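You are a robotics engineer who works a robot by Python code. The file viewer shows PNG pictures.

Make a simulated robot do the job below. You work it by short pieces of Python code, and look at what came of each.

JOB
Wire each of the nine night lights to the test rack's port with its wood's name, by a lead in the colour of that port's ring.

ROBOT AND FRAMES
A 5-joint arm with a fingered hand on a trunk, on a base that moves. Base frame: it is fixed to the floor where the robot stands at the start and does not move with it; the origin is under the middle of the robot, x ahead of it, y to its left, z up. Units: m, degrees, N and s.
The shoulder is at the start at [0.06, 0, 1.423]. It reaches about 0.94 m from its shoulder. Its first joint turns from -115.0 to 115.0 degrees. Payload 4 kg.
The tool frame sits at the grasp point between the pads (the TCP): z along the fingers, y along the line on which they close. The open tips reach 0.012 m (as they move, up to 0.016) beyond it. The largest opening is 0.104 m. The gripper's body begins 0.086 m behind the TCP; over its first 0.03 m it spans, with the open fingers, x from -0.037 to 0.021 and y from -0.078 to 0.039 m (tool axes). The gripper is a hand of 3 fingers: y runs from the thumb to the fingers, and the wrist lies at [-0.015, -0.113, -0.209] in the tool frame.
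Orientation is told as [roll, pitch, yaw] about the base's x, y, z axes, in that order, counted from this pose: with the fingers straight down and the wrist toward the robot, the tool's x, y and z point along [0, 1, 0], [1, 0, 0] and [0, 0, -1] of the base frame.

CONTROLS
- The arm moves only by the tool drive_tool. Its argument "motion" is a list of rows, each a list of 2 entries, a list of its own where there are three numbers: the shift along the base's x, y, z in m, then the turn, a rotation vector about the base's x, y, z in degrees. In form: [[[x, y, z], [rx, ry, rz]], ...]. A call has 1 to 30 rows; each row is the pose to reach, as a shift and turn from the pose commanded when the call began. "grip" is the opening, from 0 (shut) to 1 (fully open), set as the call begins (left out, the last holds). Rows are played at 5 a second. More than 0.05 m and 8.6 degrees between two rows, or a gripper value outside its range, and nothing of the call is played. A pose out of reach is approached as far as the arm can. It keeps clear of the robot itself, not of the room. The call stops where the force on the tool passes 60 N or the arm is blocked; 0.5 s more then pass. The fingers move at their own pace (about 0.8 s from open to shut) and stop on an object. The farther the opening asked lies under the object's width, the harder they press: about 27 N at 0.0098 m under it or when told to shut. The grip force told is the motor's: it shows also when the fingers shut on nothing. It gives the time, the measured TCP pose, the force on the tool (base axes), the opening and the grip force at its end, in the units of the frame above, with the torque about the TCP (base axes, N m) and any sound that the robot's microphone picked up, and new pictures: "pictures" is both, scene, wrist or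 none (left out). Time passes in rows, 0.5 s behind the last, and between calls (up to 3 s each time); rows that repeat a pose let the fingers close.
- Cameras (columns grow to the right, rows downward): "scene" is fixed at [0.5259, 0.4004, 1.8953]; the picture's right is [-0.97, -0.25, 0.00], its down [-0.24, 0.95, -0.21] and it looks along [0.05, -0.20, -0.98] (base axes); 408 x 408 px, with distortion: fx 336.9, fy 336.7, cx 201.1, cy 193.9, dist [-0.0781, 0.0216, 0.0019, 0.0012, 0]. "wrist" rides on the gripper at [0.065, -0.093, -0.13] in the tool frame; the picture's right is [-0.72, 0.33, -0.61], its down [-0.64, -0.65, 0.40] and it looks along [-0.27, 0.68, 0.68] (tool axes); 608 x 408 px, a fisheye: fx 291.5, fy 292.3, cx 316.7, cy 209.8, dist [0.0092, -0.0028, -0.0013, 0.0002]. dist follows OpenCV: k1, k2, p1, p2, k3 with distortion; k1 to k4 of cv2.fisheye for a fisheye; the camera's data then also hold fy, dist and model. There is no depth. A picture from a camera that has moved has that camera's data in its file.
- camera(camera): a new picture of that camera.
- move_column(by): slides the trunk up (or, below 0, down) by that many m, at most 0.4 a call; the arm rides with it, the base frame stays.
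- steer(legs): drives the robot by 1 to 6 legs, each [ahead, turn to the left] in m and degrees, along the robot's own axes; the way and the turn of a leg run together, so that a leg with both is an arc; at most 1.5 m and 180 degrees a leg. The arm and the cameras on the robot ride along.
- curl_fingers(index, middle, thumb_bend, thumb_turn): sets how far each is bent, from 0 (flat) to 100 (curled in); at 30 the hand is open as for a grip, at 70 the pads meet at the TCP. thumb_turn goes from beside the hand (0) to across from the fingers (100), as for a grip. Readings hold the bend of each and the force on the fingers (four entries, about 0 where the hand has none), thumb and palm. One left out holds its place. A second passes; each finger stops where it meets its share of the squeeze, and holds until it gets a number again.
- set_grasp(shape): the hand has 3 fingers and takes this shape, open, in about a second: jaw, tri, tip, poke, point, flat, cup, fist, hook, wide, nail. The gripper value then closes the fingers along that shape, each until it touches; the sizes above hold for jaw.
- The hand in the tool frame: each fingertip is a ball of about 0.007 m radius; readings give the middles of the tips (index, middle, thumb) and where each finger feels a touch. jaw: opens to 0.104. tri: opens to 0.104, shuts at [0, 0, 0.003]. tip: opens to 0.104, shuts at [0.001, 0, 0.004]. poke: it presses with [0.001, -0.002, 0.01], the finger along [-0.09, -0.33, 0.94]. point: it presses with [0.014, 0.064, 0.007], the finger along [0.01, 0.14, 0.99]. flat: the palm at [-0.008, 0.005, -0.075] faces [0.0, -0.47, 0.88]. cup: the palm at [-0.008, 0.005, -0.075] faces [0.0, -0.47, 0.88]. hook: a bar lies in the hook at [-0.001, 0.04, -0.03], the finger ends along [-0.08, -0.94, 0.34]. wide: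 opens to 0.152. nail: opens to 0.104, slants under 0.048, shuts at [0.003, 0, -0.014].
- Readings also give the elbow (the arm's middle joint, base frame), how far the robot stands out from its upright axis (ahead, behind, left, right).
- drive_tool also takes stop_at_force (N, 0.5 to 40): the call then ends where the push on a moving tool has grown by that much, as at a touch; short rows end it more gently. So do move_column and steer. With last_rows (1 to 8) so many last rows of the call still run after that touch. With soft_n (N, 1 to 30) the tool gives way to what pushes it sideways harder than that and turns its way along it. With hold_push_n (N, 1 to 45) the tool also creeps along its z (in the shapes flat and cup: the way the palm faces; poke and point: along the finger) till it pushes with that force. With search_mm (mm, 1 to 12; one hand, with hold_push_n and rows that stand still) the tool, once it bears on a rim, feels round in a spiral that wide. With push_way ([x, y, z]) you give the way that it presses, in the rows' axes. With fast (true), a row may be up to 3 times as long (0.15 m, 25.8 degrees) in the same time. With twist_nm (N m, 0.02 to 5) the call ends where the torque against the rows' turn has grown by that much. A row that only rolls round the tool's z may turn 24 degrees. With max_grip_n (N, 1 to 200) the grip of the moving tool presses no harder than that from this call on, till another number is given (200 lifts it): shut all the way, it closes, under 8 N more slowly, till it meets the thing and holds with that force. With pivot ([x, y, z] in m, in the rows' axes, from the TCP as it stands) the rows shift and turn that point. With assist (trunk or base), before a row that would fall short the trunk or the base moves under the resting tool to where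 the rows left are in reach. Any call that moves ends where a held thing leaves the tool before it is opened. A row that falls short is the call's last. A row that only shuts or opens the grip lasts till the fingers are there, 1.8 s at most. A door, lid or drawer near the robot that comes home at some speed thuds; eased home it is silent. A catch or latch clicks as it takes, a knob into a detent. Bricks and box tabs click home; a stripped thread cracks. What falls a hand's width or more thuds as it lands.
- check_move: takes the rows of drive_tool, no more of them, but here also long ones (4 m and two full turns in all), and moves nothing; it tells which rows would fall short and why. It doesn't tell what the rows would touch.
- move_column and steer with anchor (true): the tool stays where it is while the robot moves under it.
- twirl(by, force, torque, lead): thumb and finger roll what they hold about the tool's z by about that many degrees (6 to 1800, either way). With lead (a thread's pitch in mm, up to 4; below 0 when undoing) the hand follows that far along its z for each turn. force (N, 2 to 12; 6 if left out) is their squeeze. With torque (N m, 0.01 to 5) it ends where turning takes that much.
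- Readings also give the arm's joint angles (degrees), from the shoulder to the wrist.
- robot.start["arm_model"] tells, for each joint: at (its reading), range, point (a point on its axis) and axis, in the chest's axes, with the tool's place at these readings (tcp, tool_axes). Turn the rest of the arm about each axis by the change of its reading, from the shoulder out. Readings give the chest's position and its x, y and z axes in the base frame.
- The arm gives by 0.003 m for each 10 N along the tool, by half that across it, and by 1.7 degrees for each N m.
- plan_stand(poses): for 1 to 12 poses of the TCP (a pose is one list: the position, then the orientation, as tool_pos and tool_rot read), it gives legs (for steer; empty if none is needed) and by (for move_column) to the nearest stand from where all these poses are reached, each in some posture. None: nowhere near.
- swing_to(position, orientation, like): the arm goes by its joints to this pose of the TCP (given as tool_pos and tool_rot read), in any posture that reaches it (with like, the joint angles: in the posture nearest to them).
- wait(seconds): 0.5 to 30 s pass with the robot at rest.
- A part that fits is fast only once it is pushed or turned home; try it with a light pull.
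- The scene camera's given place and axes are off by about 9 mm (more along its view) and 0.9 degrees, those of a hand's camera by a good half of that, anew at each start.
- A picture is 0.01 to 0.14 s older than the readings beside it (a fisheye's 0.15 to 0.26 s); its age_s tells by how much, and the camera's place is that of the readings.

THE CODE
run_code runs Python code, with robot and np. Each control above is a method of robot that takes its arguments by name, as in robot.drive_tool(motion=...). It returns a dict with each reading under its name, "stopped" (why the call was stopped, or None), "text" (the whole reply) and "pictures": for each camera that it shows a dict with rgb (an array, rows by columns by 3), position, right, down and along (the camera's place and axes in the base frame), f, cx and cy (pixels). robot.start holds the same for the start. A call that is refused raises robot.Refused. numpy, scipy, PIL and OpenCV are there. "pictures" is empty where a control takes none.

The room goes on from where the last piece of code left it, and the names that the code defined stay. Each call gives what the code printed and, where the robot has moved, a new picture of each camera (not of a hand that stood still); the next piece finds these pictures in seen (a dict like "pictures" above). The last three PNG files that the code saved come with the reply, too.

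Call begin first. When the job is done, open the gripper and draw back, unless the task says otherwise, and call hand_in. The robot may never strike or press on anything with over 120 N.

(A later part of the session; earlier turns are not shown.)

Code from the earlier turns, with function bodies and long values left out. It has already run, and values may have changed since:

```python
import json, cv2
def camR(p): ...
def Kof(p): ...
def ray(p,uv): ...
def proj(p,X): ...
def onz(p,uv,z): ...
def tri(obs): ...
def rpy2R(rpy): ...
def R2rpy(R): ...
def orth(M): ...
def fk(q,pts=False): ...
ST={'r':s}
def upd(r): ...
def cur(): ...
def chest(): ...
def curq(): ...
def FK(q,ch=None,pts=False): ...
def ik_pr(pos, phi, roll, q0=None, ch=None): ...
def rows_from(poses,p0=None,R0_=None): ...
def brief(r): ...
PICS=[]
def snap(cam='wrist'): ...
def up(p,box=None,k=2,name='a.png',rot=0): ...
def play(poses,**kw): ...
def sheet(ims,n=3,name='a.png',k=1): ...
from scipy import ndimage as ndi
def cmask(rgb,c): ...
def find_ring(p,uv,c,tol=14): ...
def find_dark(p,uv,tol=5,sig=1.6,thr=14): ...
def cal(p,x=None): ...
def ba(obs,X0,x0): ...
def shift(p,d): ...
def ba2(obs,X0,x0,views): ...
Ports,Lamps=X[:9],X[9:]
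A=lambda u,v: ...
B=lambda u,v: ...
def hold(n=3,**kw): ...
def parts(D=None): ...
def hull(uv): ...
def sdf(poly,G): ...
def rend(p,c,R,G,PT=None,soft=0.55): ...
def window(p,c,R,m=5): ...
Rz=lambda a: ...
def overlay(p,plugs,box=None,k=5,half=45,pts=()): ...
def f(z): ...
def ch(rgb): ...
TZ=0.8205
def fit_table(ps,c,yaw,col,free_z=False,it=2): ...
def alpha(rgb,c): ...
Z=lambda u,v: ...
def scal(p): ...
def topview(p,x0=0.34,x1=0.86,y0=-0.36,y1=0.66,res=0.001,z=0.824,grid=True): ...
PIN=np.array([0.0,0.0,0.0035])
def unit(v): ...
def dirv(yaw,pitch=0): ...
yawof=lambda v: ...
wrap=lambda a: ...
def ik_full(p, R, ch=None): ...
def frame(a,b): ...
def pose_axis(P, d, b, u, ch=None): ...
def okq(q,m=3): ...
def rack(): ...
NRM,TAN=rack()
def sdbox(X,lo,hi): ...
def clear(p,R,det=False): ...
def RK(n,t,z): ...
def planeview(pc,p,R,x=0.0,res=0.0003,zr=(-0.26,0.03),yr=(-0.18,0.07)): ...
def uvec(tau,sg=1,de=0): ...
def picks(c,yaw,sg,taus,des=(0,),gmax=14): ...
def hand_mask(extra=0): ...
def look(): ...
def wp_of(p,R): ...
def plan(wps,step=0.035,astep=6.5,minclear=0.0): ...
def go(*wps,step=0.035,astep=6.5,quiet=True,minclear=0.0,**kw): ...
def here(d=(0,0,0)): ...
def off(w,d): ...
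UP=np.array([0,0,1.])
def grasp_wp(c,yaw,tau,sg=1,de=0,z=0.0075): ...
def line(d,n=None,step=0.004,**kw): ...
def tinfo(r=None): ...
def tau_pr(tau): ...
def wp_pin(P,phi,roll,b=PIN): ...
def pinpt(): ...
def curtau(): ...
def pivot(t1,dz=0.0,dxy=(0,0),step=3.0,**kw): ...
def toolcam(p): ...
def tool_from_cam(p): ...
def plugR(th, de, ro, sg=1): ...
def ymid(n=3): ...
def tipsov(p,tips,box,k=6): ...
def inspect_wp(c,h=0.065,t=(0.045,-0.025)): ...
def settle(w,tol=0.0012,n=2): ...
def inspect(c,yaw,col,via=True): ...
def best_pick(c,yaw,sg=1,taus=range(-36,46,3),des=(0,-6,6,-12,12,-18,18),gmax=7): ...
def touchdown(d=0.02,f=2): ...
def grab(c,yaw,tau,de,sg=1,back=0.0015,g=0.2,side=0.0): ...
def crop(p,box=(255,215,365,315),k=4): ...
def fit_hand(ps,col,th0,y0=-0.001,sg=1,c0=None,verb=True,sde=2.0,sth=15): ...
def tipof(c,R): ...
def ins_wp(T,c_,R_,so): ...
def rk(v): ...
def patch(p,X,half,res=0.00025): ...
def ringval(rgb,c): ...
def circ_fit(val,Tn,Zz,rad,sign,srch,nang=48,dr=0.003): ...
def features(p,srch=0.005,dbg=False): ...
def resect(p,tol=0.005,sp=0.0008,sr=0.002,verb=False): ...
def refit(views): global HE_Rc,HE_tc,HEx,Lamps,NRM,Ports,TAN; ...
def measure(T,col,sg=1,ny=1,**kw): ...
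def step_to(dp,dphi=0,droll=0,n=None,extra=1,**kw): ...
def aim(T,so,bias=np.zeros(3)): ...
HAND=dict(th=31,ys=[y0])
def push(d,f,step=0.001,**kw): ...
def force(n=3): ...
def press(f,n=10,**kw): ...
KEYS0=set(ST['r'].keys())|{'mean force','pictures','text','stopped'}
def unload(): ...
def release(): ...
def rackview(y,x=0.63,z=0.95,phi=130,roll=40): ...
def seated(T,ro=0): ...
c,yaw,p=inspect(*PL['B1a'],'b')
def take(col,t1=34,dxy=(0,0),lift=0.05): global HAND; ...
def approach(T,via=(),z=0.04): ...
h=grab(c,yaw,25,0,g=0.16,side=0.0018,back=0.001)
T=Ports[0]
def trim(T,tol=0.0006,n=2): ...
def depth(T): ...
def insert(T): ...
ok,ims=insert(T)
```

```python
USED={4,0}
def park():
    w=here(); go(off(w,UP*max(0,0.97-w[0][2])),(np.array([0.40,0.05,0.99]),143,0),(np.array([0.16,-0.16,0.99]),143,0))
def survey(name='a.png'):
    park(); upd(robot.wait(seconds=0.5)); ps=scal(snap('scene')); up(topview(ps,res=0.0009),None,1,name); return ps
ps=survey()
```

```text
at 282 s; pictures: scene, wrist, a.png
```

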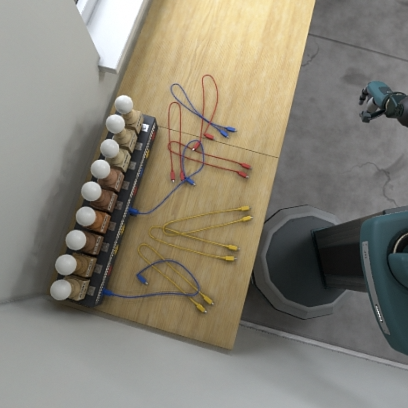

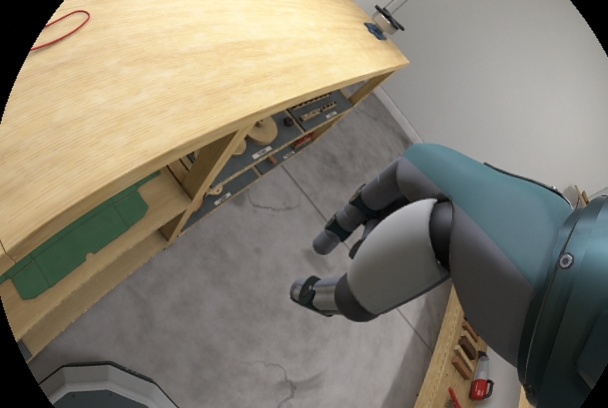

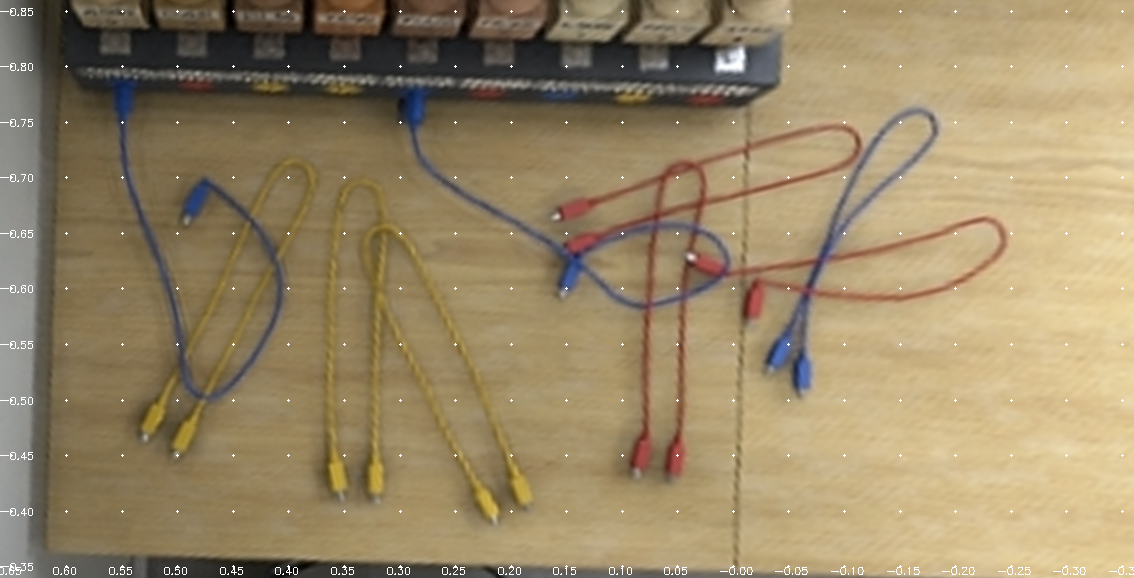

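```python
def unpark(): go((np.array([0.40,0.05,0.99]),143,0))
def take(col,t1=34,dxy=(0,0),lift=0.05):
    global HAND
    p=look(); ims=[crop(p)]
    hold(7,grip=0.0,max_grip_n=4); r=ST['r']; print('light',r['width'],r['finger forces'][0],r.get('touch'))
    if abs(curtau()-t1)>3: pivot(t1,0.0006,dxy); touchdown(0.005,1.5)
    p=look(); ims.append(crop(p)); t1=curtau()
    hold(6,grip=0.0,max_grip_n=200); r=line(UP*lift,step=0.008); y0=ymid(3); tinfo(); p=cal(snap())
    c_,R_=fit_hand([p],col,t1,y0); ims.append(overlay(toolcam(p),[(c_,R_)],(255,215,365,315),4))
    HAND=dict(th=np.degrees(np.arcsin(R_[2,0])),ys=[y0],c=c_,R=R_,col=col); return ims
def insert(T,f=19):
    trim(T); r=push(-HAND['rel'][0]+0.009,4); rel,i1=depth(T); ims=[i1]
    if rel[0]<0.0018: print('NOT IN'); return False,ims
    snapd=False
    for k in range(3):
        r=press(f,10); snapd|='snap' in str(r.get('heard'))
        if snapd and -rk(np.array(r['ft_force']))[0]>11: break
    rel,i2=depth(T); ims.append(i2)
    if not snapd: print('NO SNAP'); return False,ims
    unload(); release(); return True,ims
KEYS0|={"joints allow a turn about the tool's z of",'touch'}
unpark()
c,yaw,p=inspect([0.6715,0.1441],109,'r'); i0=overlay(p,[(c,Rz(yaw))],half=50,k=4)
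tau,de=best_pick(c,yaw); h=grab(c,yaw,tau,de,g=0.18); assert h<0.0105
ims=take('r',34,dirv(90)[:2]*0.02); sheet([i0]+ims,4)
```

```text
plug [0.6712 0.1429 0.8257] 108.3 rms 0.11
pick tau -24 de 0 gam -1.7 [ 35.  70.  88. -19. -38.]
touch h 8.8 xy err [ 1.2 -0.6] [[0.0029, 0.0181, 0.0129], None, None] True
light 0.0068 4.2 [[0.0011, 0.0077, 0.0068], None, [-0.0001, -0.006, 0.003]]
  w 0.0055 gf 12.1 ff [11.6, 0.0, 0.1, 0.1, 11.4, 0.0] tips [0.0015, 0.0096, 0.0036] [0.0002, -0.0093, 0.0031] touch [[0.0, 0.0055, 0.0038], None, [0.0005, -0.0077, 0.0031]] F [-0.3, -0.1, -0.8] pos [0.6723, 0.1605, 0.881]
in hand c [ 2.2 -1.2  9.7] th,de,ro [40.9 -1.7 -1.3] tip [18.6 -1.8 23.9] pinch fwd/up [-5.7 -3.2] rms 0.12
at 308 s; pictures: scene, wrist, a.png
```

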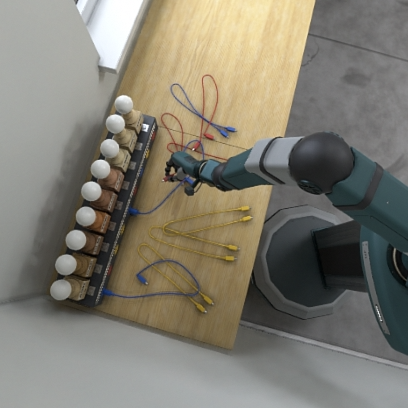

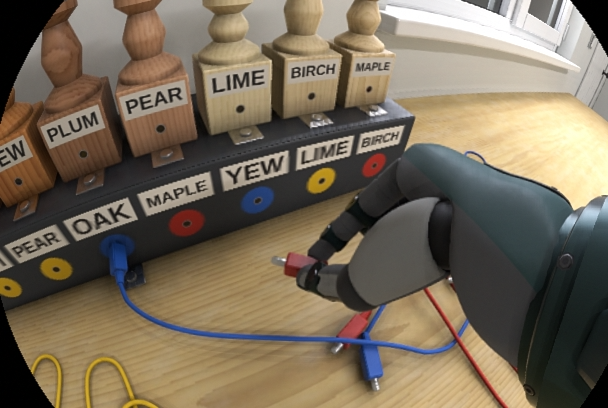

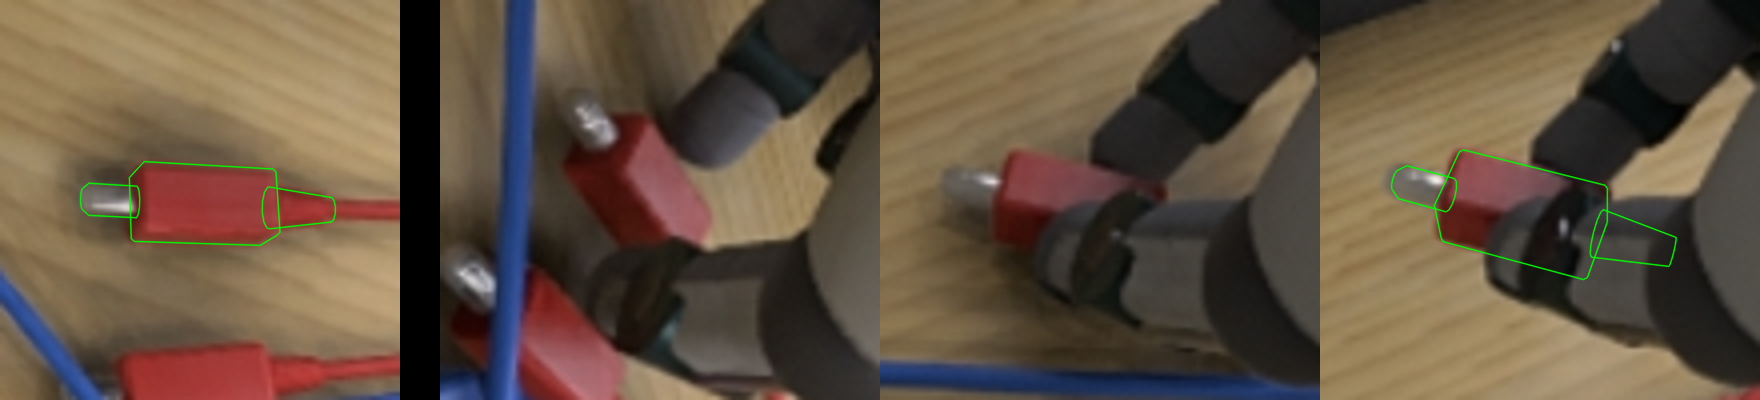

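```python
r=hold(4,grip=0.0,max_grip_n=200); tinfo()
r=hold(3,grip=0.0,max_grip_n=8); tinfo()
r=hold(4,grip=0.0,max_grip_n=26); tinfo(); print(r['text'][-200:])
p=look(); c_,R_=fit_hand([p],'r',40,ymid(2)); sheet([overlay(toolcam(p),[(c_,R_)],(255,215,365,315),4)],1)
```

```text
w 0.0055 gf 11.8 ff [11.5, 0.1, 0.1, 0.0, 11.4, 0.0] tips [0.0015, 0.0096, 0.0036] [0.0002, -0.0093, 0.0031] touch [[-0.0001, 0.0044, 0.0034], None, [-0.0002, -0.0066, 0.0028]] F [0.6, -0.6, 0.1] pos [0.6723, 0.1605, 0.881]
  w 0.0065 gf 3.7 ff [3.7, 0.1, 0.0, 0.1, 3.6, 0.0] tips [0.0015, 0.0096, 0.0036] [0.0002, -0.0115, 0.0029] touch [[-0.0002, 0.0034, 0.0028], None, [-0.0003, -0.0069, 0.0035]] F [0.0, -0.1, -0.5] pos [0.6723, 0.1604, 0.881]
  w 0.0059 gf 11.7 ff [10.5, 0.0, 0.1, 0.0, 10.5, 0.1] tips [0.0024, 0.0095, 0.0037] [-0.0004, -0.0101, 0.003] touch [[0.0008, 0.0033, 0.004], None, [-0.0007, -0.0078, 0.0029]] F [0.5, -0.4, 0.4] pos [0.6723, 0.1604, 0.881]
heading: [-0.0005, 0.2522, 23.6]
stands out: [0.599, 0.286, 0.326, 0.41]
chest position: [0.0005, 0.2502, 1.2633]
chest axes: [[0.9165, 0.3999, -0.0001], [-0.3999, 0.9165, 0.0001], [0.0001, 0.0, 1.0]]
in hand c [ 2.6 -2.2  8.9] th,de,ro [43.2 -2.4 -2.7] tip [18.4 -3.1 23.7] pinch fwd/up [-5.6 -2.1] rms 0.13
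at 312 s; pictures: scene, wrist, a.png
```

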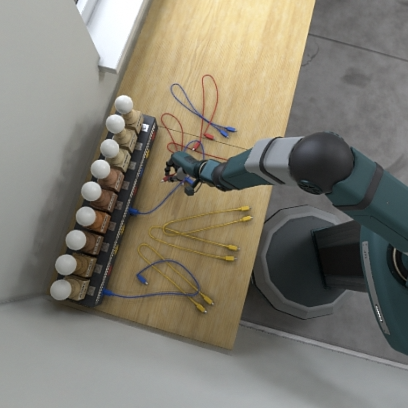

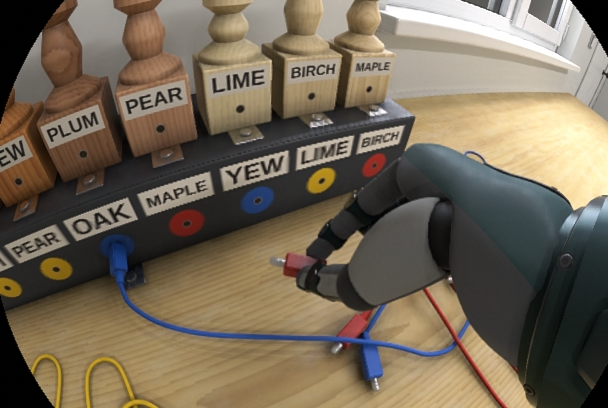

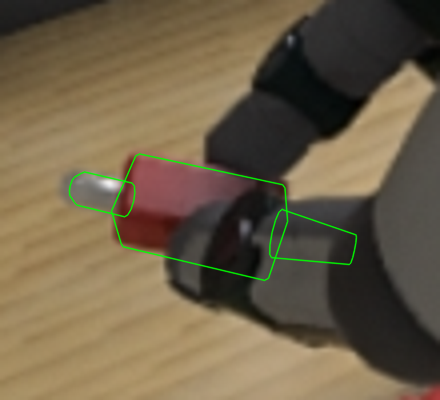

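```python
def putdown(xy,tau=None,z=0.03):
    phi,roll=tau_pr(tau if tau is not None else HAND['th'])
    w=wp_pin(np.r_[xy,TZ+0.02],phi,roll); go(off(w,UP*z),w,step=0.02,astep=5); touchdown(0.02,2); p,R=cur(); c=p+R@HAND['c']; yaw=yawof(R@HAND['R'][:,0])
    hold(4,grip=0.2); line(UP*0.03,step=0.008); return c,yaw
def find_plug(p,c,yaw,col,rad=0.03,dy=180):
    # coarse search on a rectified colour mask
    res=0.001; a=np.arange(-rad-0.03,rad+0.0301,res); X,Y=np.meshgrid(c[0]+a,c[1]+a,indexing='ij'); uv=proj(p,np.dstack([X,Y,np.full_like(X,TZ+0.0055)])).astype(np.float32)
    A=cv2.remap(alpha(p['rgb'],col).astype(np.float32),uv[...,0],uv[...,1],cv2.INTER_LINEAR); k=np.arange(-28,29)*res; KX,KY=np.meshgrid(k,k,indexing='ij'); best=(-9,)
    for yw in np.arange(yaw-dy,yaw+dy,8):
        d=dirv(yw); s_=KX*d[0]+KY*d[1]; t_=-KX*d[1]+KY*d[0]
        ins=((abs(s_)<0.012)&(abs(t_)<0.0055))|((s_<-0.012)&(s_>-0.023)&(abs(t_)<0.003)); out=(s_>-0.024)&(s_<0.024)&(abs(t_)<0.012)&~(((abs(s_)<0.0135)&(abs(t_)<0.008))|((s_<0)&(abs(t_)<0.005)))
        sc=cv2.filter2D(A,-1,(ins/ins.sum()-out/out.sum()).astype(np.float32)); sc[np.hypot(X-c[0],Y-c[1])>rad]=-9; i=np.unravel_index(sc.argmax(),sc.shape)
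        if sc[i]>best[0]: best=(sc[i],np.array([X[i],Y[i],TZ]),yw)
    return best[1],best[2],best[0]
def inspect(c,yaw,col,rad=0.02,dy=60):
    w=inspect_wp(c); wps=[w]
    if np.linalg.norm(cur()[0]-w[0])>0.1: wps=[off(w,UP*0.04)]+wps
    if cur()[0][2]<0.875: wps=[here(UP*(0.88-cur()[0][2]))]+wps
    go(*wps); p=look(); c,yaw,sc=find_plug(p,c,yaw,col,rad,dy); c,yaw,e=fit_table([p],c,yaw,col); print('plug',c,round(yaw,1),'d-psi',round((yaw-yawof(c-[0.055,0.274,0]))%360),'score',round(float(sc),2),'rms',round(e,2))
    return c,yaw,p
c,yaw=putdown((0.635,0.225),40); c,yaw,p=inspect(c,yaw,'r'); i0=overlay(p,[(c,Rz(yaw))],half=50,k=4)
tau,de=best_pick(c,yaw); sheet([i0],1)
```

```text
plug [0.6407 0.2303 0.8257] 67.4 d-psi 72 score 0.97 rms 0.16
pick tau 12 de 0 gam -0.7 [ 30.  67.  97. -21.  20.]
at 322 s; pictures: scene, wrist, a.png
```

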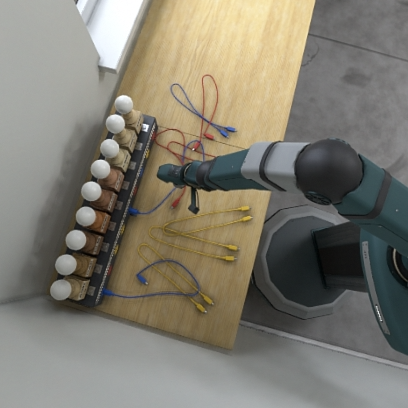

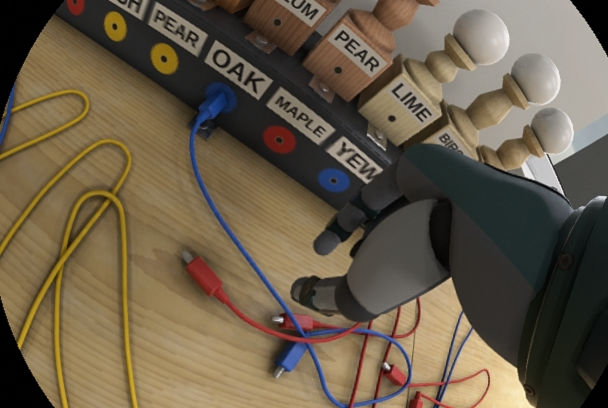

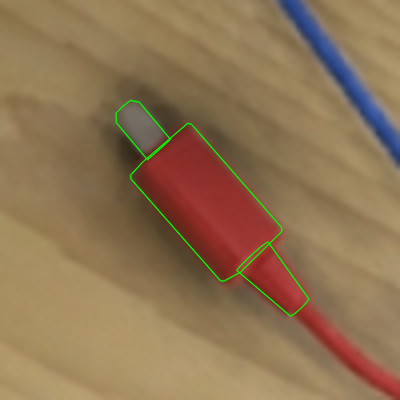

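```python
h=grab(c,yaw,tau,de,g=0.19,back=0.0005); assert h<0.0105
ims=take('r',33); sheet(ims,3)
```

```text
touch h 8.8 xy err [-0.2 -1.3] [None, None, [-0.0057, -0.0193, 0.0108]] True
light 0.0091 3.7 [[0.001, 0.0064, 0.0039], None, [-0.0004, -0.0059, 0.0029]]
  w 0.0064 gf 26.6 ff [25.2, 0.1, 0.0, 0.0, 25.2, 0.1] tips [0.0021, 0.0102, 0.0046] [0.0015, -0.0102, 0.0028] touch [[0.0017, 0.0062, 0.0026], None, [0.0014, -0.006, 0.0026]] F [0.7, -0.4, 0.2] pos [0.6381, 0.2284, 0.884]
in hand c [ 2.  -0.1  3.6] th,de,ro [35.1  0.9 -1.2] tip [19.8  0.2 16.1] pinch fwd/up [-1.7  1.1] rms 0.15
at 337 s; pictures: scene, wrist, a.png
```

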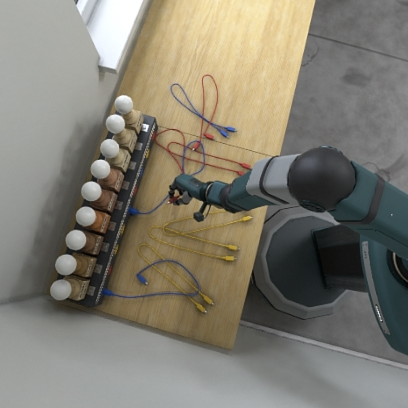

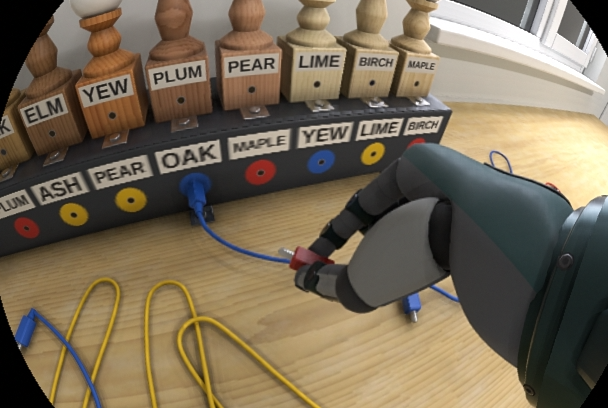

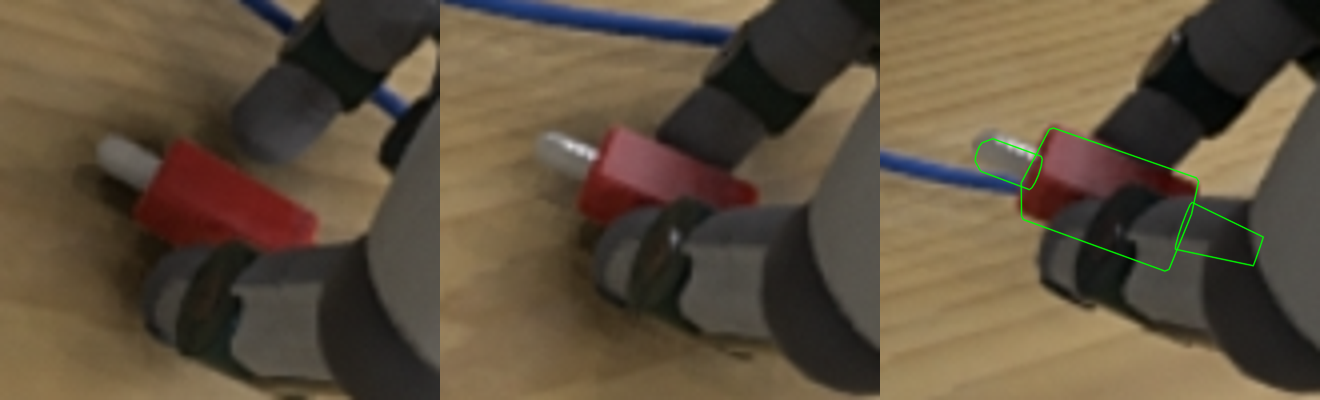

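```python
def alpha(rgb,c):
    f=rgb.astype(float)+4; r,g,b=f[...,0],f[...,1],f[...,2]; s=r+g+b
    if c=='b': a=np.minimum(((b-r)/s+0.03)/0.22,((b-g)/s+0.02)/0.13)*np.clip((b-28)/14,0,1); a=np.where((b-g)/s<0.04,0,a)
    if c=='r':
        m=(r-2*g+b)/s; loc=np.clip(ndi.maximum_filter(ndi.gaussian_filter(m,0.6),3),0.10,0.30); a=(m/loc-0.25)/0.65
    if c=='y': a=((np.minimum(r,g*1.15)-b)/s-0.215)/0.10
    return np.clip(a,0,1)
p=cal(PICS[-1]); c_,R_=fit_hand([p],'r',34,HAND['ys'][0]); i0=overlay(toolcam(p),[(c_,R_)],(255,215,365,315),4); HAND.update(c=c_,R=R_,th=np.degrees(np.arcsin(R_[2,0])))
T=Ports[1]; w=here()
ims=approach(T,via=[(np.array([0.64,0.30,0.90]),w[1],w[2]),(np.array([0.65,0.42,0.91]),140,90)]); sheet([i0]+ims,3)
```

```text
in hand c [ 2.  -0.1  3.4] th,de,ro [30.8  0.4 -1.3] tip [20.7  0.1 14.5] pinch fwd/up [-1.7  1.1] rms 0.17
F [-0.2  0.2  0. ]
resect [0, 1, 2, 3, 9, 10, 11] d mm [1.3 0.5 0.1] deg [0.06 0.06 0.11] res 0.27
in hand c [2.1 0.1 4. ] th,de,ro [26.7 -0.   0.4] tip [21.5  0.1 13.7] pinch fwd/up [-2.   0.5] rms 0.15
tip rel [-11.2  -1.8   0.7] dir [-2.7  2.7]
resect [0, 1, 2, 3, 9, 10, 11] d mm [1.1 0.2 0.1] deg [0.03 0.05 0.04] res 0.2
in hand c [ 2.  -0.1  3.8] th,de,ro [26.4  0.5  1.1] tip [21.5  0.1 13.5] pinch fwd/up [-1.9  0.6] rms 0.15
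tip rel [-6.3  0.9  0.6] dir [-0.9 -0. ]
at 345 s; pictures: scene, wrist, a.png
```

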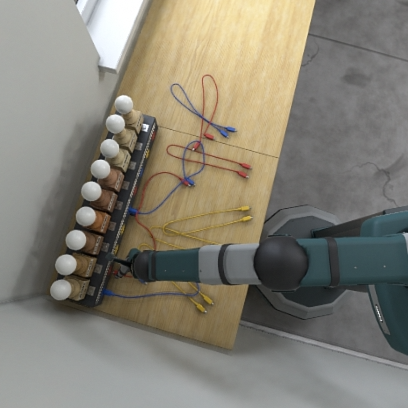

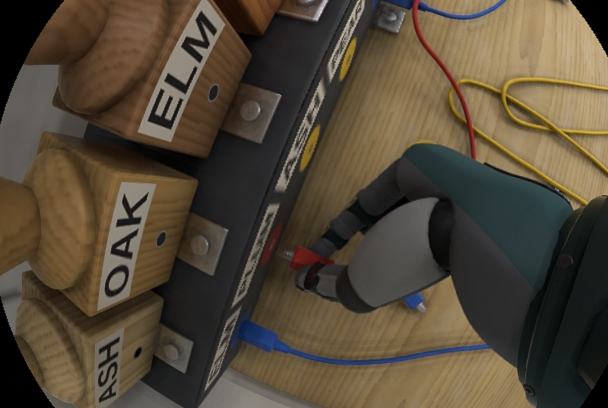

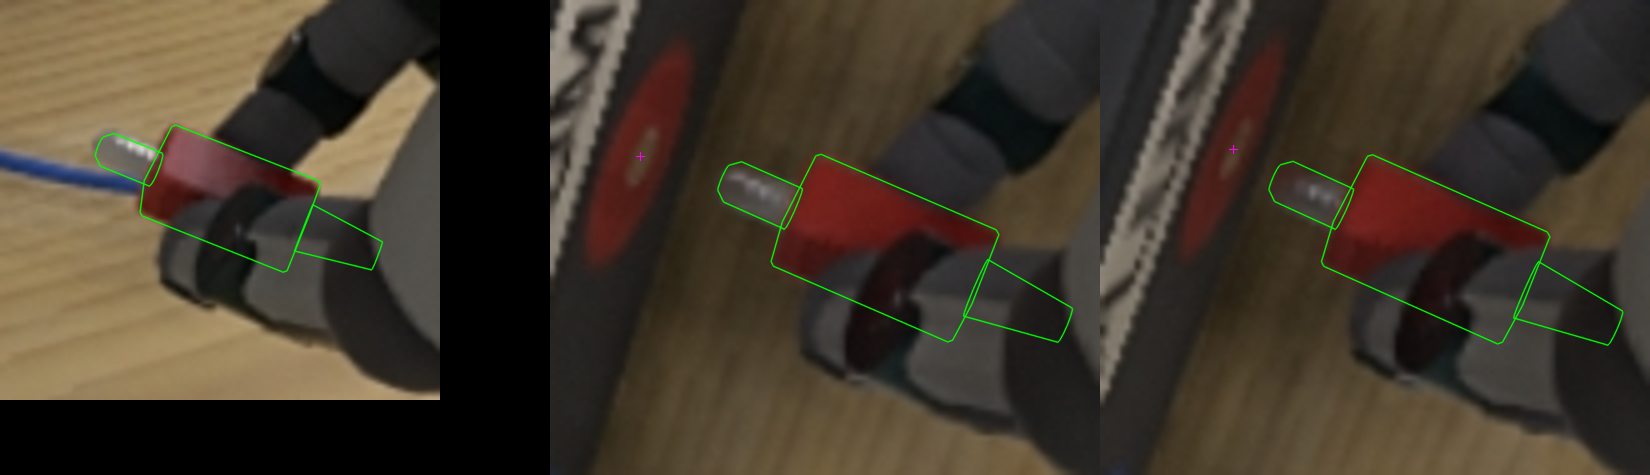

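```python
print(clear(*cur(),True)); ok,ims=insert(T); print(ok)
if ok:
    p=rackview(0.38); pr,o,d=resect(p,verb=True); ims.append(overlay(pr,[seated(T,45)],half=48,k=4)); USED.add(1); ps=survey('b.png')
sheet(ims,3)
```

```text
{'table': (np.float64(0.01), 0), 'rack': (np.float64(0.028), 0), 'lamps': (np.float64(0.041), 13), 'wall': (np.float64(0.129), 5)}
resect [0, 1, 2, 3, 9, 10, 11] d mm [1.2 0.9 1. ] deg [0.04 0.   0.07] res 0.26
in hand c [1.9 0.1 3.9] th,de,ro [26.7  0.2  0.6] tip [21.4  0.2 13.7] pinch fwd/up [-1.9  0.5] rms 0.14
tip rel [-5.   0.5  0.3] dir [-0.5  0.1]
push [7.9 0.  0.1] F [-0.8 -0.8  0.2] stop []
depth(rigid) [ 2.8 -0.  -0.5] 3
press [ 6.3 -1.2 -1.1] F [-15.   -1.8  -0.3] None []
press [ 3.3 -0.8  0.3] F [-17.   -2.6   1.1] None []
press [0.7 0.1 0.9] F [-18.6  -2.8   0.3] None []
depth(rigid) [13.5 -1.3 -1.6] 3
NO SNAP
False
at 357 s; pictures: scene, wrist, a.png
```

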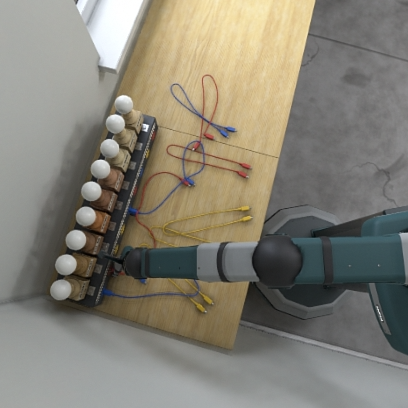

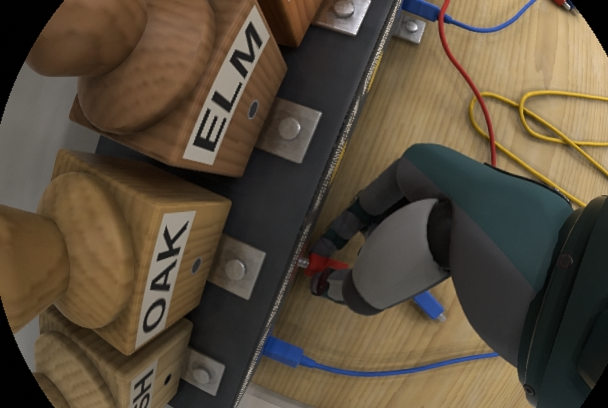

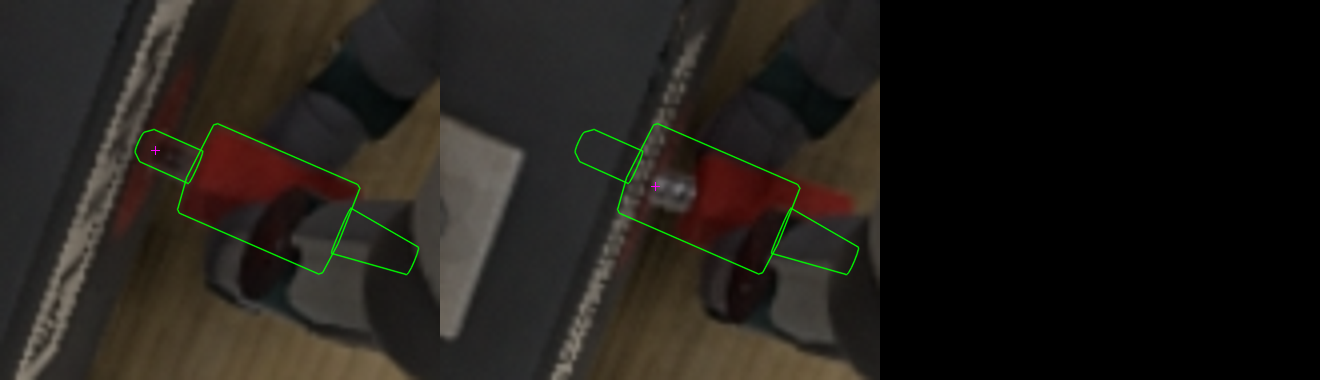

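```python
tinfo(); ims=[crop(look(),(255,215,375,315),4)]
line(-NRM*0.008,step=0.002); print(force()); tinfo(); ims.append(crop(look(),(255,215,375,315),4))
line(-NRM*0.008,step=0.002); print(force()); tinfo(); ims.append(crop(look(),(255,215,375,315),4))
line(-NRM*0.010,step=0.002); print(force()); tinfo(); ims.append(measure(T,'r',ny=2))
sheet(ims,4)
```

```text
w 0.0067 gf 27.2 ff [25.0, 0.1, 0.1, 0.0, 27.0, 0.0] tips [0.0011, 0.0099, 0.0044] [-0.0094, -0.0083, 0.0015] touch [[0.0004, 0.0072, 0.0034], None, [-0.0077, -0.0041, 0.0008]] F [-18.8, -2.5, 0.3] pos [0.7631, 0.4796, 0.853]
[-5.4637 -3.6198 -0.86  ]
  w 0.0067 gf 26.9 ff [27.9, 0.0, 0.0, 0.0, 26.5, 0.0] tips [0.0011, 0.0099, 0.0044] [-0.0078, -0.0073, 0.0005] touch [[0.0004, 0.0077, 0.0041], None, [-0.0078, -0.0045, 0.0006]] F [-5.1, -2.5, -0.6] pos [0.7606, 0.4794, 0.8512]
[-0.231   0.0337 -0.08  ]
  w 0.0 gf 27.3 ff [0.1, 0.0, 0.0, 0.2, 0.0, 0.1] tips [0.0036, -0.0113, -0.0017] [-0.0061, 0.0077, -0.0033] touch None F [-0.4, -0.3, -0.1] pos [0.7543, 0.4815, 0.8515]
[-0.1721  0.0754 -0.09  ]
  w 0.0 gf 27.7 ff [0.0, 0.0, 0.0, 0.0, 0.0, 0.1] tips [0.005, -0.0144, -0.0045] [-0.0059, 0.0089, -0.0035] touch None F [0.5, -0.1, -0.5] pos [0.7543, 0.4815, 0.8515]
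resect [9, 10, 11] d mm [ 1.9  1.7 -0.4] deg [ 0.12 -0.04  0.07] res 0.27
in hand c [-51.5  -0.1  16.2] th,de,ro [30.8  0.   0. ] tip [-32.9  -0.1  27.3] pinch fwd/up [ 37.8 -37.3] rms 0.01
tip rel [-37.2  26.9 -25.2] dir [ 2.8 -2.8]
at 367 s; pictures: scene, wrist
```

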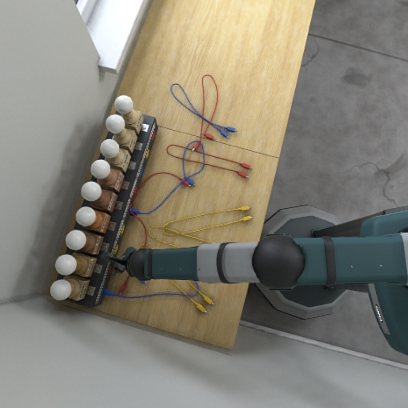

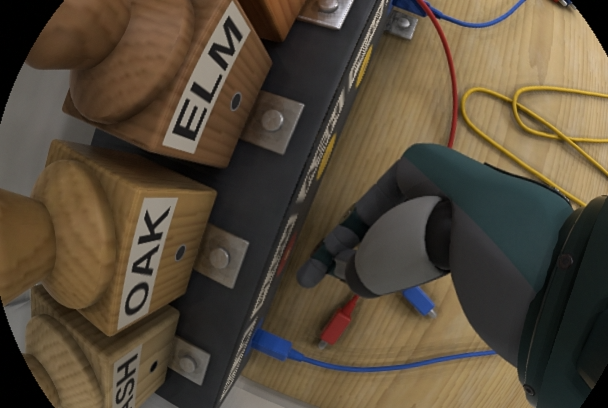

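```python
hold(4,grip=0.21); tinfo(); go(here(-NRM*0.03+UP*0.01),here(-NRM*0.07+UP*0.05)); tinfo()
p=look(); 
c,yaw,p=inspect([0.74,0.515],85,'r',0.035,60) if False else (None,None,p)
w=inspect_wp([0.70,0.50],h=0.10); print(w); go(w); p=look(); pr,o,d=resect(p,verb=True)
c,yaw,sc=find_plug(pr,[0.735,0.515],85,'r',0.035,90); c,yaw,e=fit_table([pr],c,yaw,'r'); print(c,yaw,e,sc); up(overlay(pr,[(c,Rz(yaw))],half=90,k=4),None,1)
```

```text
w 0.0219 gf 0.0 ff [0.1, 0.0, 0.0, 0.0, 0.0, 0.1] tips [0.0, 0.0167, 0.0039] [-0.0013, -0.0179, 0.003] touch None F [-0.2, -0.2, -0.1] pos [0.7543, 0.4815, 0.8515]
  w 0.0219 gf 0.1 ff [0.0, 0.1, 0.0, 0.0, 0.1, 0.1] tips [0.0, 0.0167, 0.0039] [-0.0013, -0.0179, 0.003] touch None F [0.5, 0.0, 0.5] pos [0.6847, 0.4812, 0.9006]
(array([0.7353, 0.4626, 0.9205]), 143, 0)
resect [0, 1, 3, 4, 9, 12, 13, 14] d mm [1.2 1.3 0.1] deg [-0.13 -0.05  0.13] res 0.87
[0.7276 0.5275 0.8257] 79.11640832408288 0.10314721151016788 0.91375566
at 375 s; pictures: scene, wrist, a.png
```

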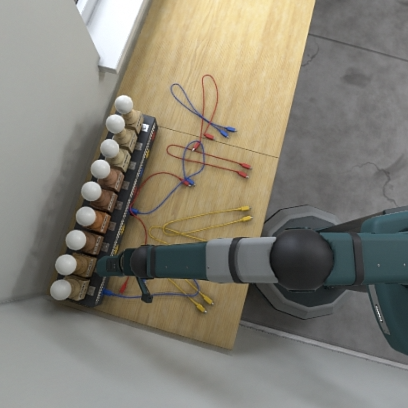

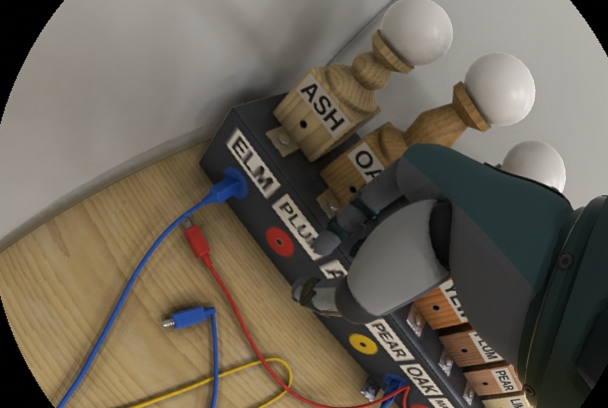

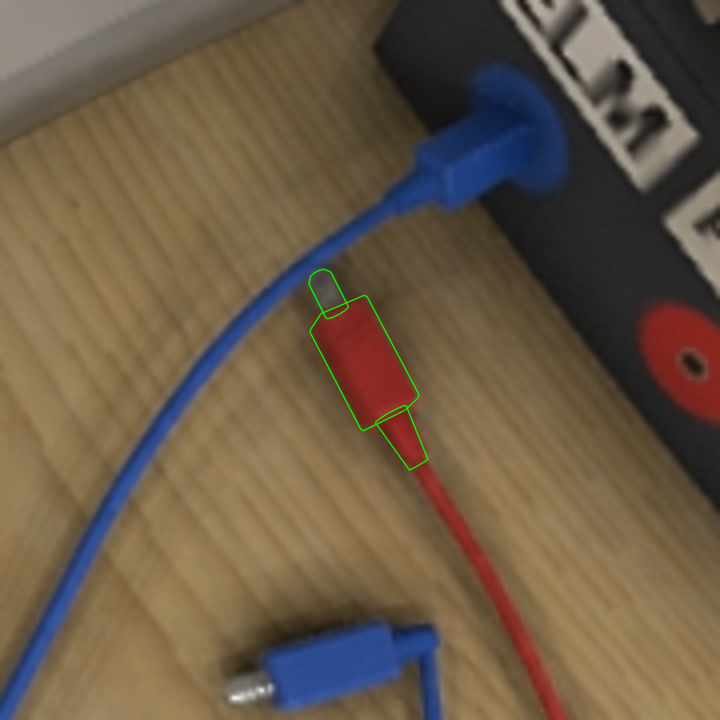

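```python
for o in picks(c,yaw,1,range(20,46,3),(0,-5,5,-10,10),7)[:6]: print(o, round(clear(*pose_axis(np.r_[c[:2],TZ+0.0083],dirv(yaw),PIN,uvec(o[1],1,o[2]))),3))
tau,de=best_pick(c,yaw,taus=range(32,42,3),des=(0,4,8,12))
go(here(-NRM*0.03))
h=grab(c,yaw,tau,de,g=0.18,back=0.0005); assert h<0.0105
ims=take('r',tau,lift=0.012); sheet(ims,3)
```

```text
(np.float64(2.5688402953797542), 23, 0, np.float64(-2.6), array([ 5.6874, 79.6228, 64.2384, -4.2855, 37.0194])) 0.009
(np.float64(2.9159255917328992), 26, 0, np.float64(2.9), array([  5.6869,  79.4768,  68.6463, -14.7985,  37.0075])) 0.011
(np.float64(4.290488784340384), 20, 5, np.float64(0.8), array([ 5.4813, 79.4924, 64.9271, -6.4918, 30.5836])) 0.009
(np.float64(5.2606641577688835), 29, -5, np.float64(-1.8), array([  5.8675,  79.4768,  67.6484, -11.2703,  43.8285])) 0.009
(np.float64(7.046837323720435), 32, -5, np.float64(3.5), array([  5.8658,  80.0545,  70.9709, -21.5077,  43.762 ])) 0.011
(np.float64(9.092187979857961), 38, -10, np.float64(2.1), array([  6.0138,  80.8038,  72.1538, -25.8273,  51.0919])) 0.01
Traceback (most recent call last):
  File "code55", line 3, in <module>
    tau,de=best_pick(c,yaw,taus=range(32,42,3),des=(0,4,8,12))
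    ^^^^^^
TypeError: cannot unpack non-iterable NoneType object
at 375 s; pictures: none, as the robot has not moved
```

```python
go(here(-NRM*0.03))
h=grab(c,yaw,25,0,g=0.18,back=0.0005); assert h<0.0105
ims=take('r',39,(-0.005,-0.012),lift=0.006); sheet(ims,3)
```

```text
touch h 8.7 xy err [-1.1  0.5] [None, None, [-0.0047, -0.0197, 0.0118]] True
light 0.0055 4.3 [[0.0011, 0.0051, 0.0041], None, [0.0005, -0.0069, 0.003]]
  w 0.0036 gf 27.3 ff [27.4, 0.1, 0.0, 0.1, 27.3, 0.0] tips [0.0005, 0.0094, 0.0038] [-0.0005, -0.0107, 0.0035] touch [[0.0013, 0.0054, 0.0029], None, [-0.0005, -0.006, 0.0031]] F [0.0, -0.4, -0.7] pos [0.7202, 0.5134, 0.8383]
in hand c [-1.5  0.   6.7] th,de,ro [39.  -1.7 -0.7] tip [15.4 -0.6 20.3] pinch fwd/up [-0.8 -3.4] rms 0.09
at 390 s; pictures: scene, wrist, a.png
```

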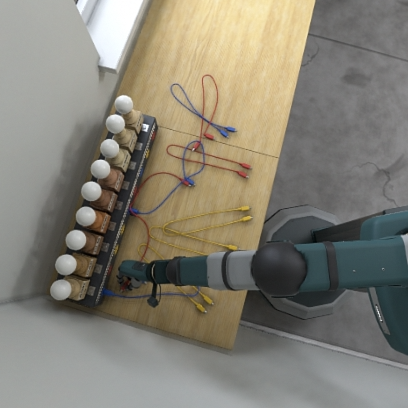

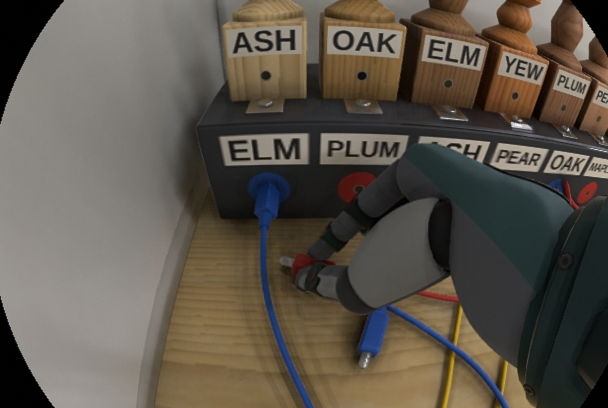

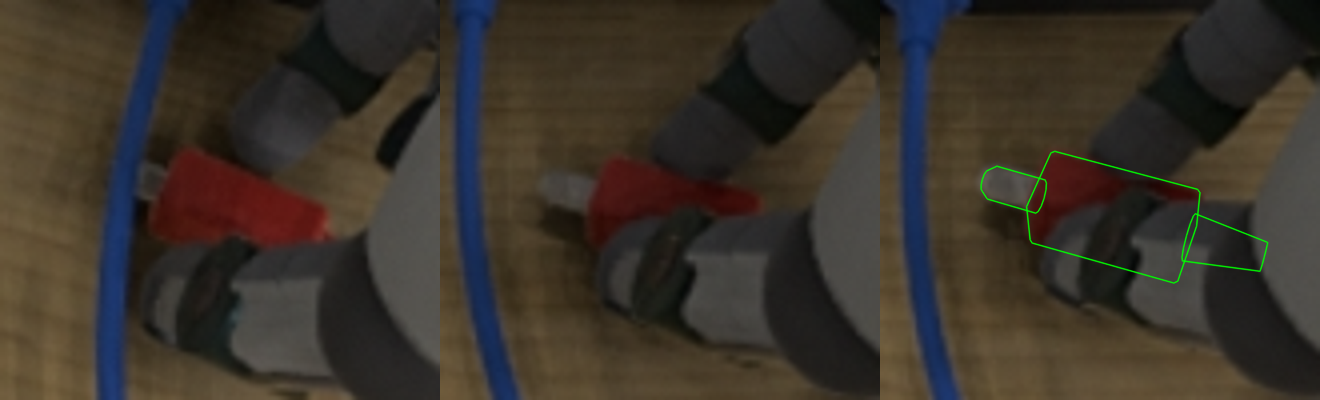

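```python
def wiggle(f,rad=0.0012,n=8,cyc=1):
    p0=cur()[0]; rows=[[(rad*(np.cos(a)*TAN+np.sin(a)*UP)).tolist(),[0,0,0]] for a in np.arange(n*cyc)*2*np.pi/n]+[[[0,0,0],[0,0,0]]]*2
    r=upd(robot.drive_tool(motion=rows,hold_push_n=f,push_way=NRM.tolist())); ft=r['fingertips']
    print('wig',f,(rk(cur()[0]-p0)*1e3).round(1),'F',rk(np.array(r['ft_force'])).round(1),'tips x',ft[0][0],ft[2][0],r['stopped'],r.get('heard')); return r
line(UP*0.045,step=0.008)
T=Ports[1]; ims=approach(T,z=0.025)[1:]; trim(T); r=push(-HAND['rel'][0]+0.009,4); rel,i1=depth(T); ims.append(i1); tinfo()
r=wiggle(8); rel,i1=depth(T); ims.append(i1)
sheet(ims,3)
```

```text
F [-0.1  0.4 -0.2]
resect [0, 1, 2, 3, 9, 10, 11] d mm [ 1.9  0.4 -0.3] deg [0.05 0.05 0.03] res 0.59
in hand c [-1.3  0.1  6.7] th,de,ro [38.8 -1.6  0.6] tip [15.7 -0.6 20.3] pinch fwd/up [-1.  -3.3] rms 0.12
tip rel [-12.7   1.2   2. ] dir [-0.  -0.4]
resect [0, 1, 2, 3, 9, 10, 11] d mm [0.3 0.4 0.9] deg [-0.05  0.09  0.08] res 0.5
in hand c [-0.8 -0.   6.8] th,de,ro [37.7 -1.3  0.4] tip [16.4 -0.5 20.1] pinch fwd/up [-1.3 -3.1] rms 0.14
tip rel [-4.9 -0.2  0.5] dir [-1.2  0.5]
push [ 8.6 -0.1 -0.4] F [-0.4  0.1 -0.7] stop []
depth(rigid) [ 3.  -0.7  0. ] 7
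  w 0.0037 gf 26.9 ff [27.0, 0.0, 0.1, 0.1, 26.8, 0.0] tips [0.0005, 0.0094, 0.0038] [0.001, -0.0105, 0.0035] touch [[0.0007, 0.0057, 0.0036], None, [0.0014, -0.006, 0.0043]] F [-0.4, 0.8, 0.2] pos [0.7534, 0.4784, 0.8542]
wig 8 [ 2.4 -1.7  0.3] F [-7.2 -1.8  0. ] tips x 0.0005 -0.0009 None None
depth(rigid) [ 5.5 -1.7 -0.8] 7
at 406 s; pictures: scene, wrist, a.png
```

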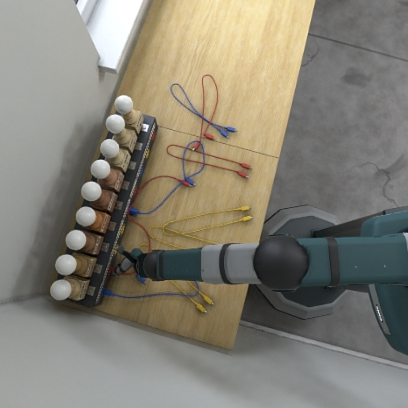

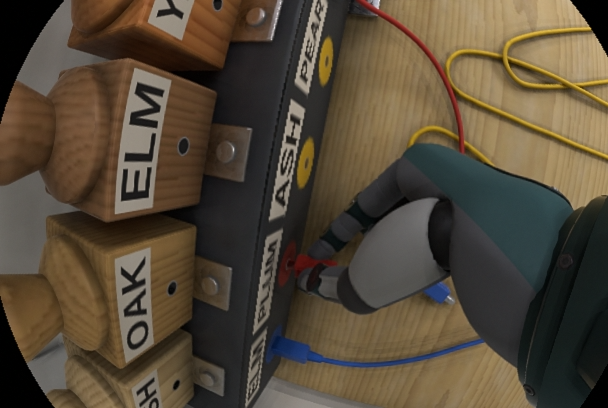

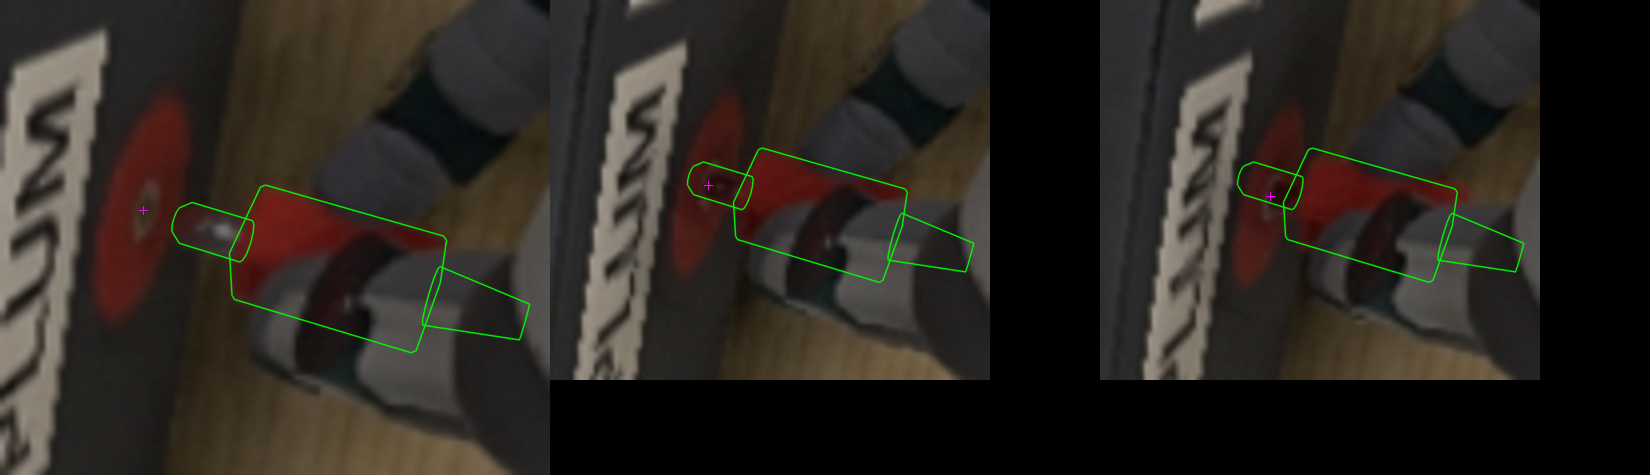

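```python
def pstep(f,lat,n=5):
    p0=cur()[0]; d=TAN*lat[0]+UP*lat[1]; rows=[[(d*min(1,(i+1)/2)).tolist(),[0,0,0]] for i in range(n)]
    r=upd(robot.drive_tool(motion=rows,hold_push_n=f,push_way=NRM.tolist())); ft=r['fingertips']
    print('p',f,'lat',(np.array(lat)*1e3).round(1),'moved',(rk(cur()[0]-p0)*1e3).round(1),'F',rk(np.array(r['ft_force'])).round(1),'tips x',ft[0][0],ft[2][0],r['stopped'] or '',r.get('heard') or ''); return r
ims=[]; snapd=False
for f in (8,11,13,14,15):
    lat=np.clip(np.array([0.0005,0.0])-rel[1:],-0.002,0.002)
    r=pstep(f,lat); rel,i1=depth(T); ims.append(i1)
    if 'snap' in str(r.get('heard')): snapd=True; break
    if r['fingertips'][2][0]<-0.003: break
sheet(ims,5,k=0.8)
```

```text
p 8 lat [2.  0.8] moved [-1.2  1.1 -1.7] F [-6.9 -3.1 -1.4] tips x 0.0005 0.0003  
depth(rigid) [ 5.3 -0.4 -0.3] 7
p 11 lat [0.9 0.3] moved [0.5 0.5 2.1] F [-9.4 -2.6 -1. ] tips x 0.0005 0.0003  
depth(rigid) [ 6.3 -0.4 -0. ] 7
p 13 lat [0.9 0. ] moved [ 4.6 -0.4 -0.9] F [-9.6 -2.5  0.3] tips x 0.0005 0.001  snap
depth(rigid) [9.7 0.1 0. ] 6
at 411 s; pictures: scene, wrist, a.png
```

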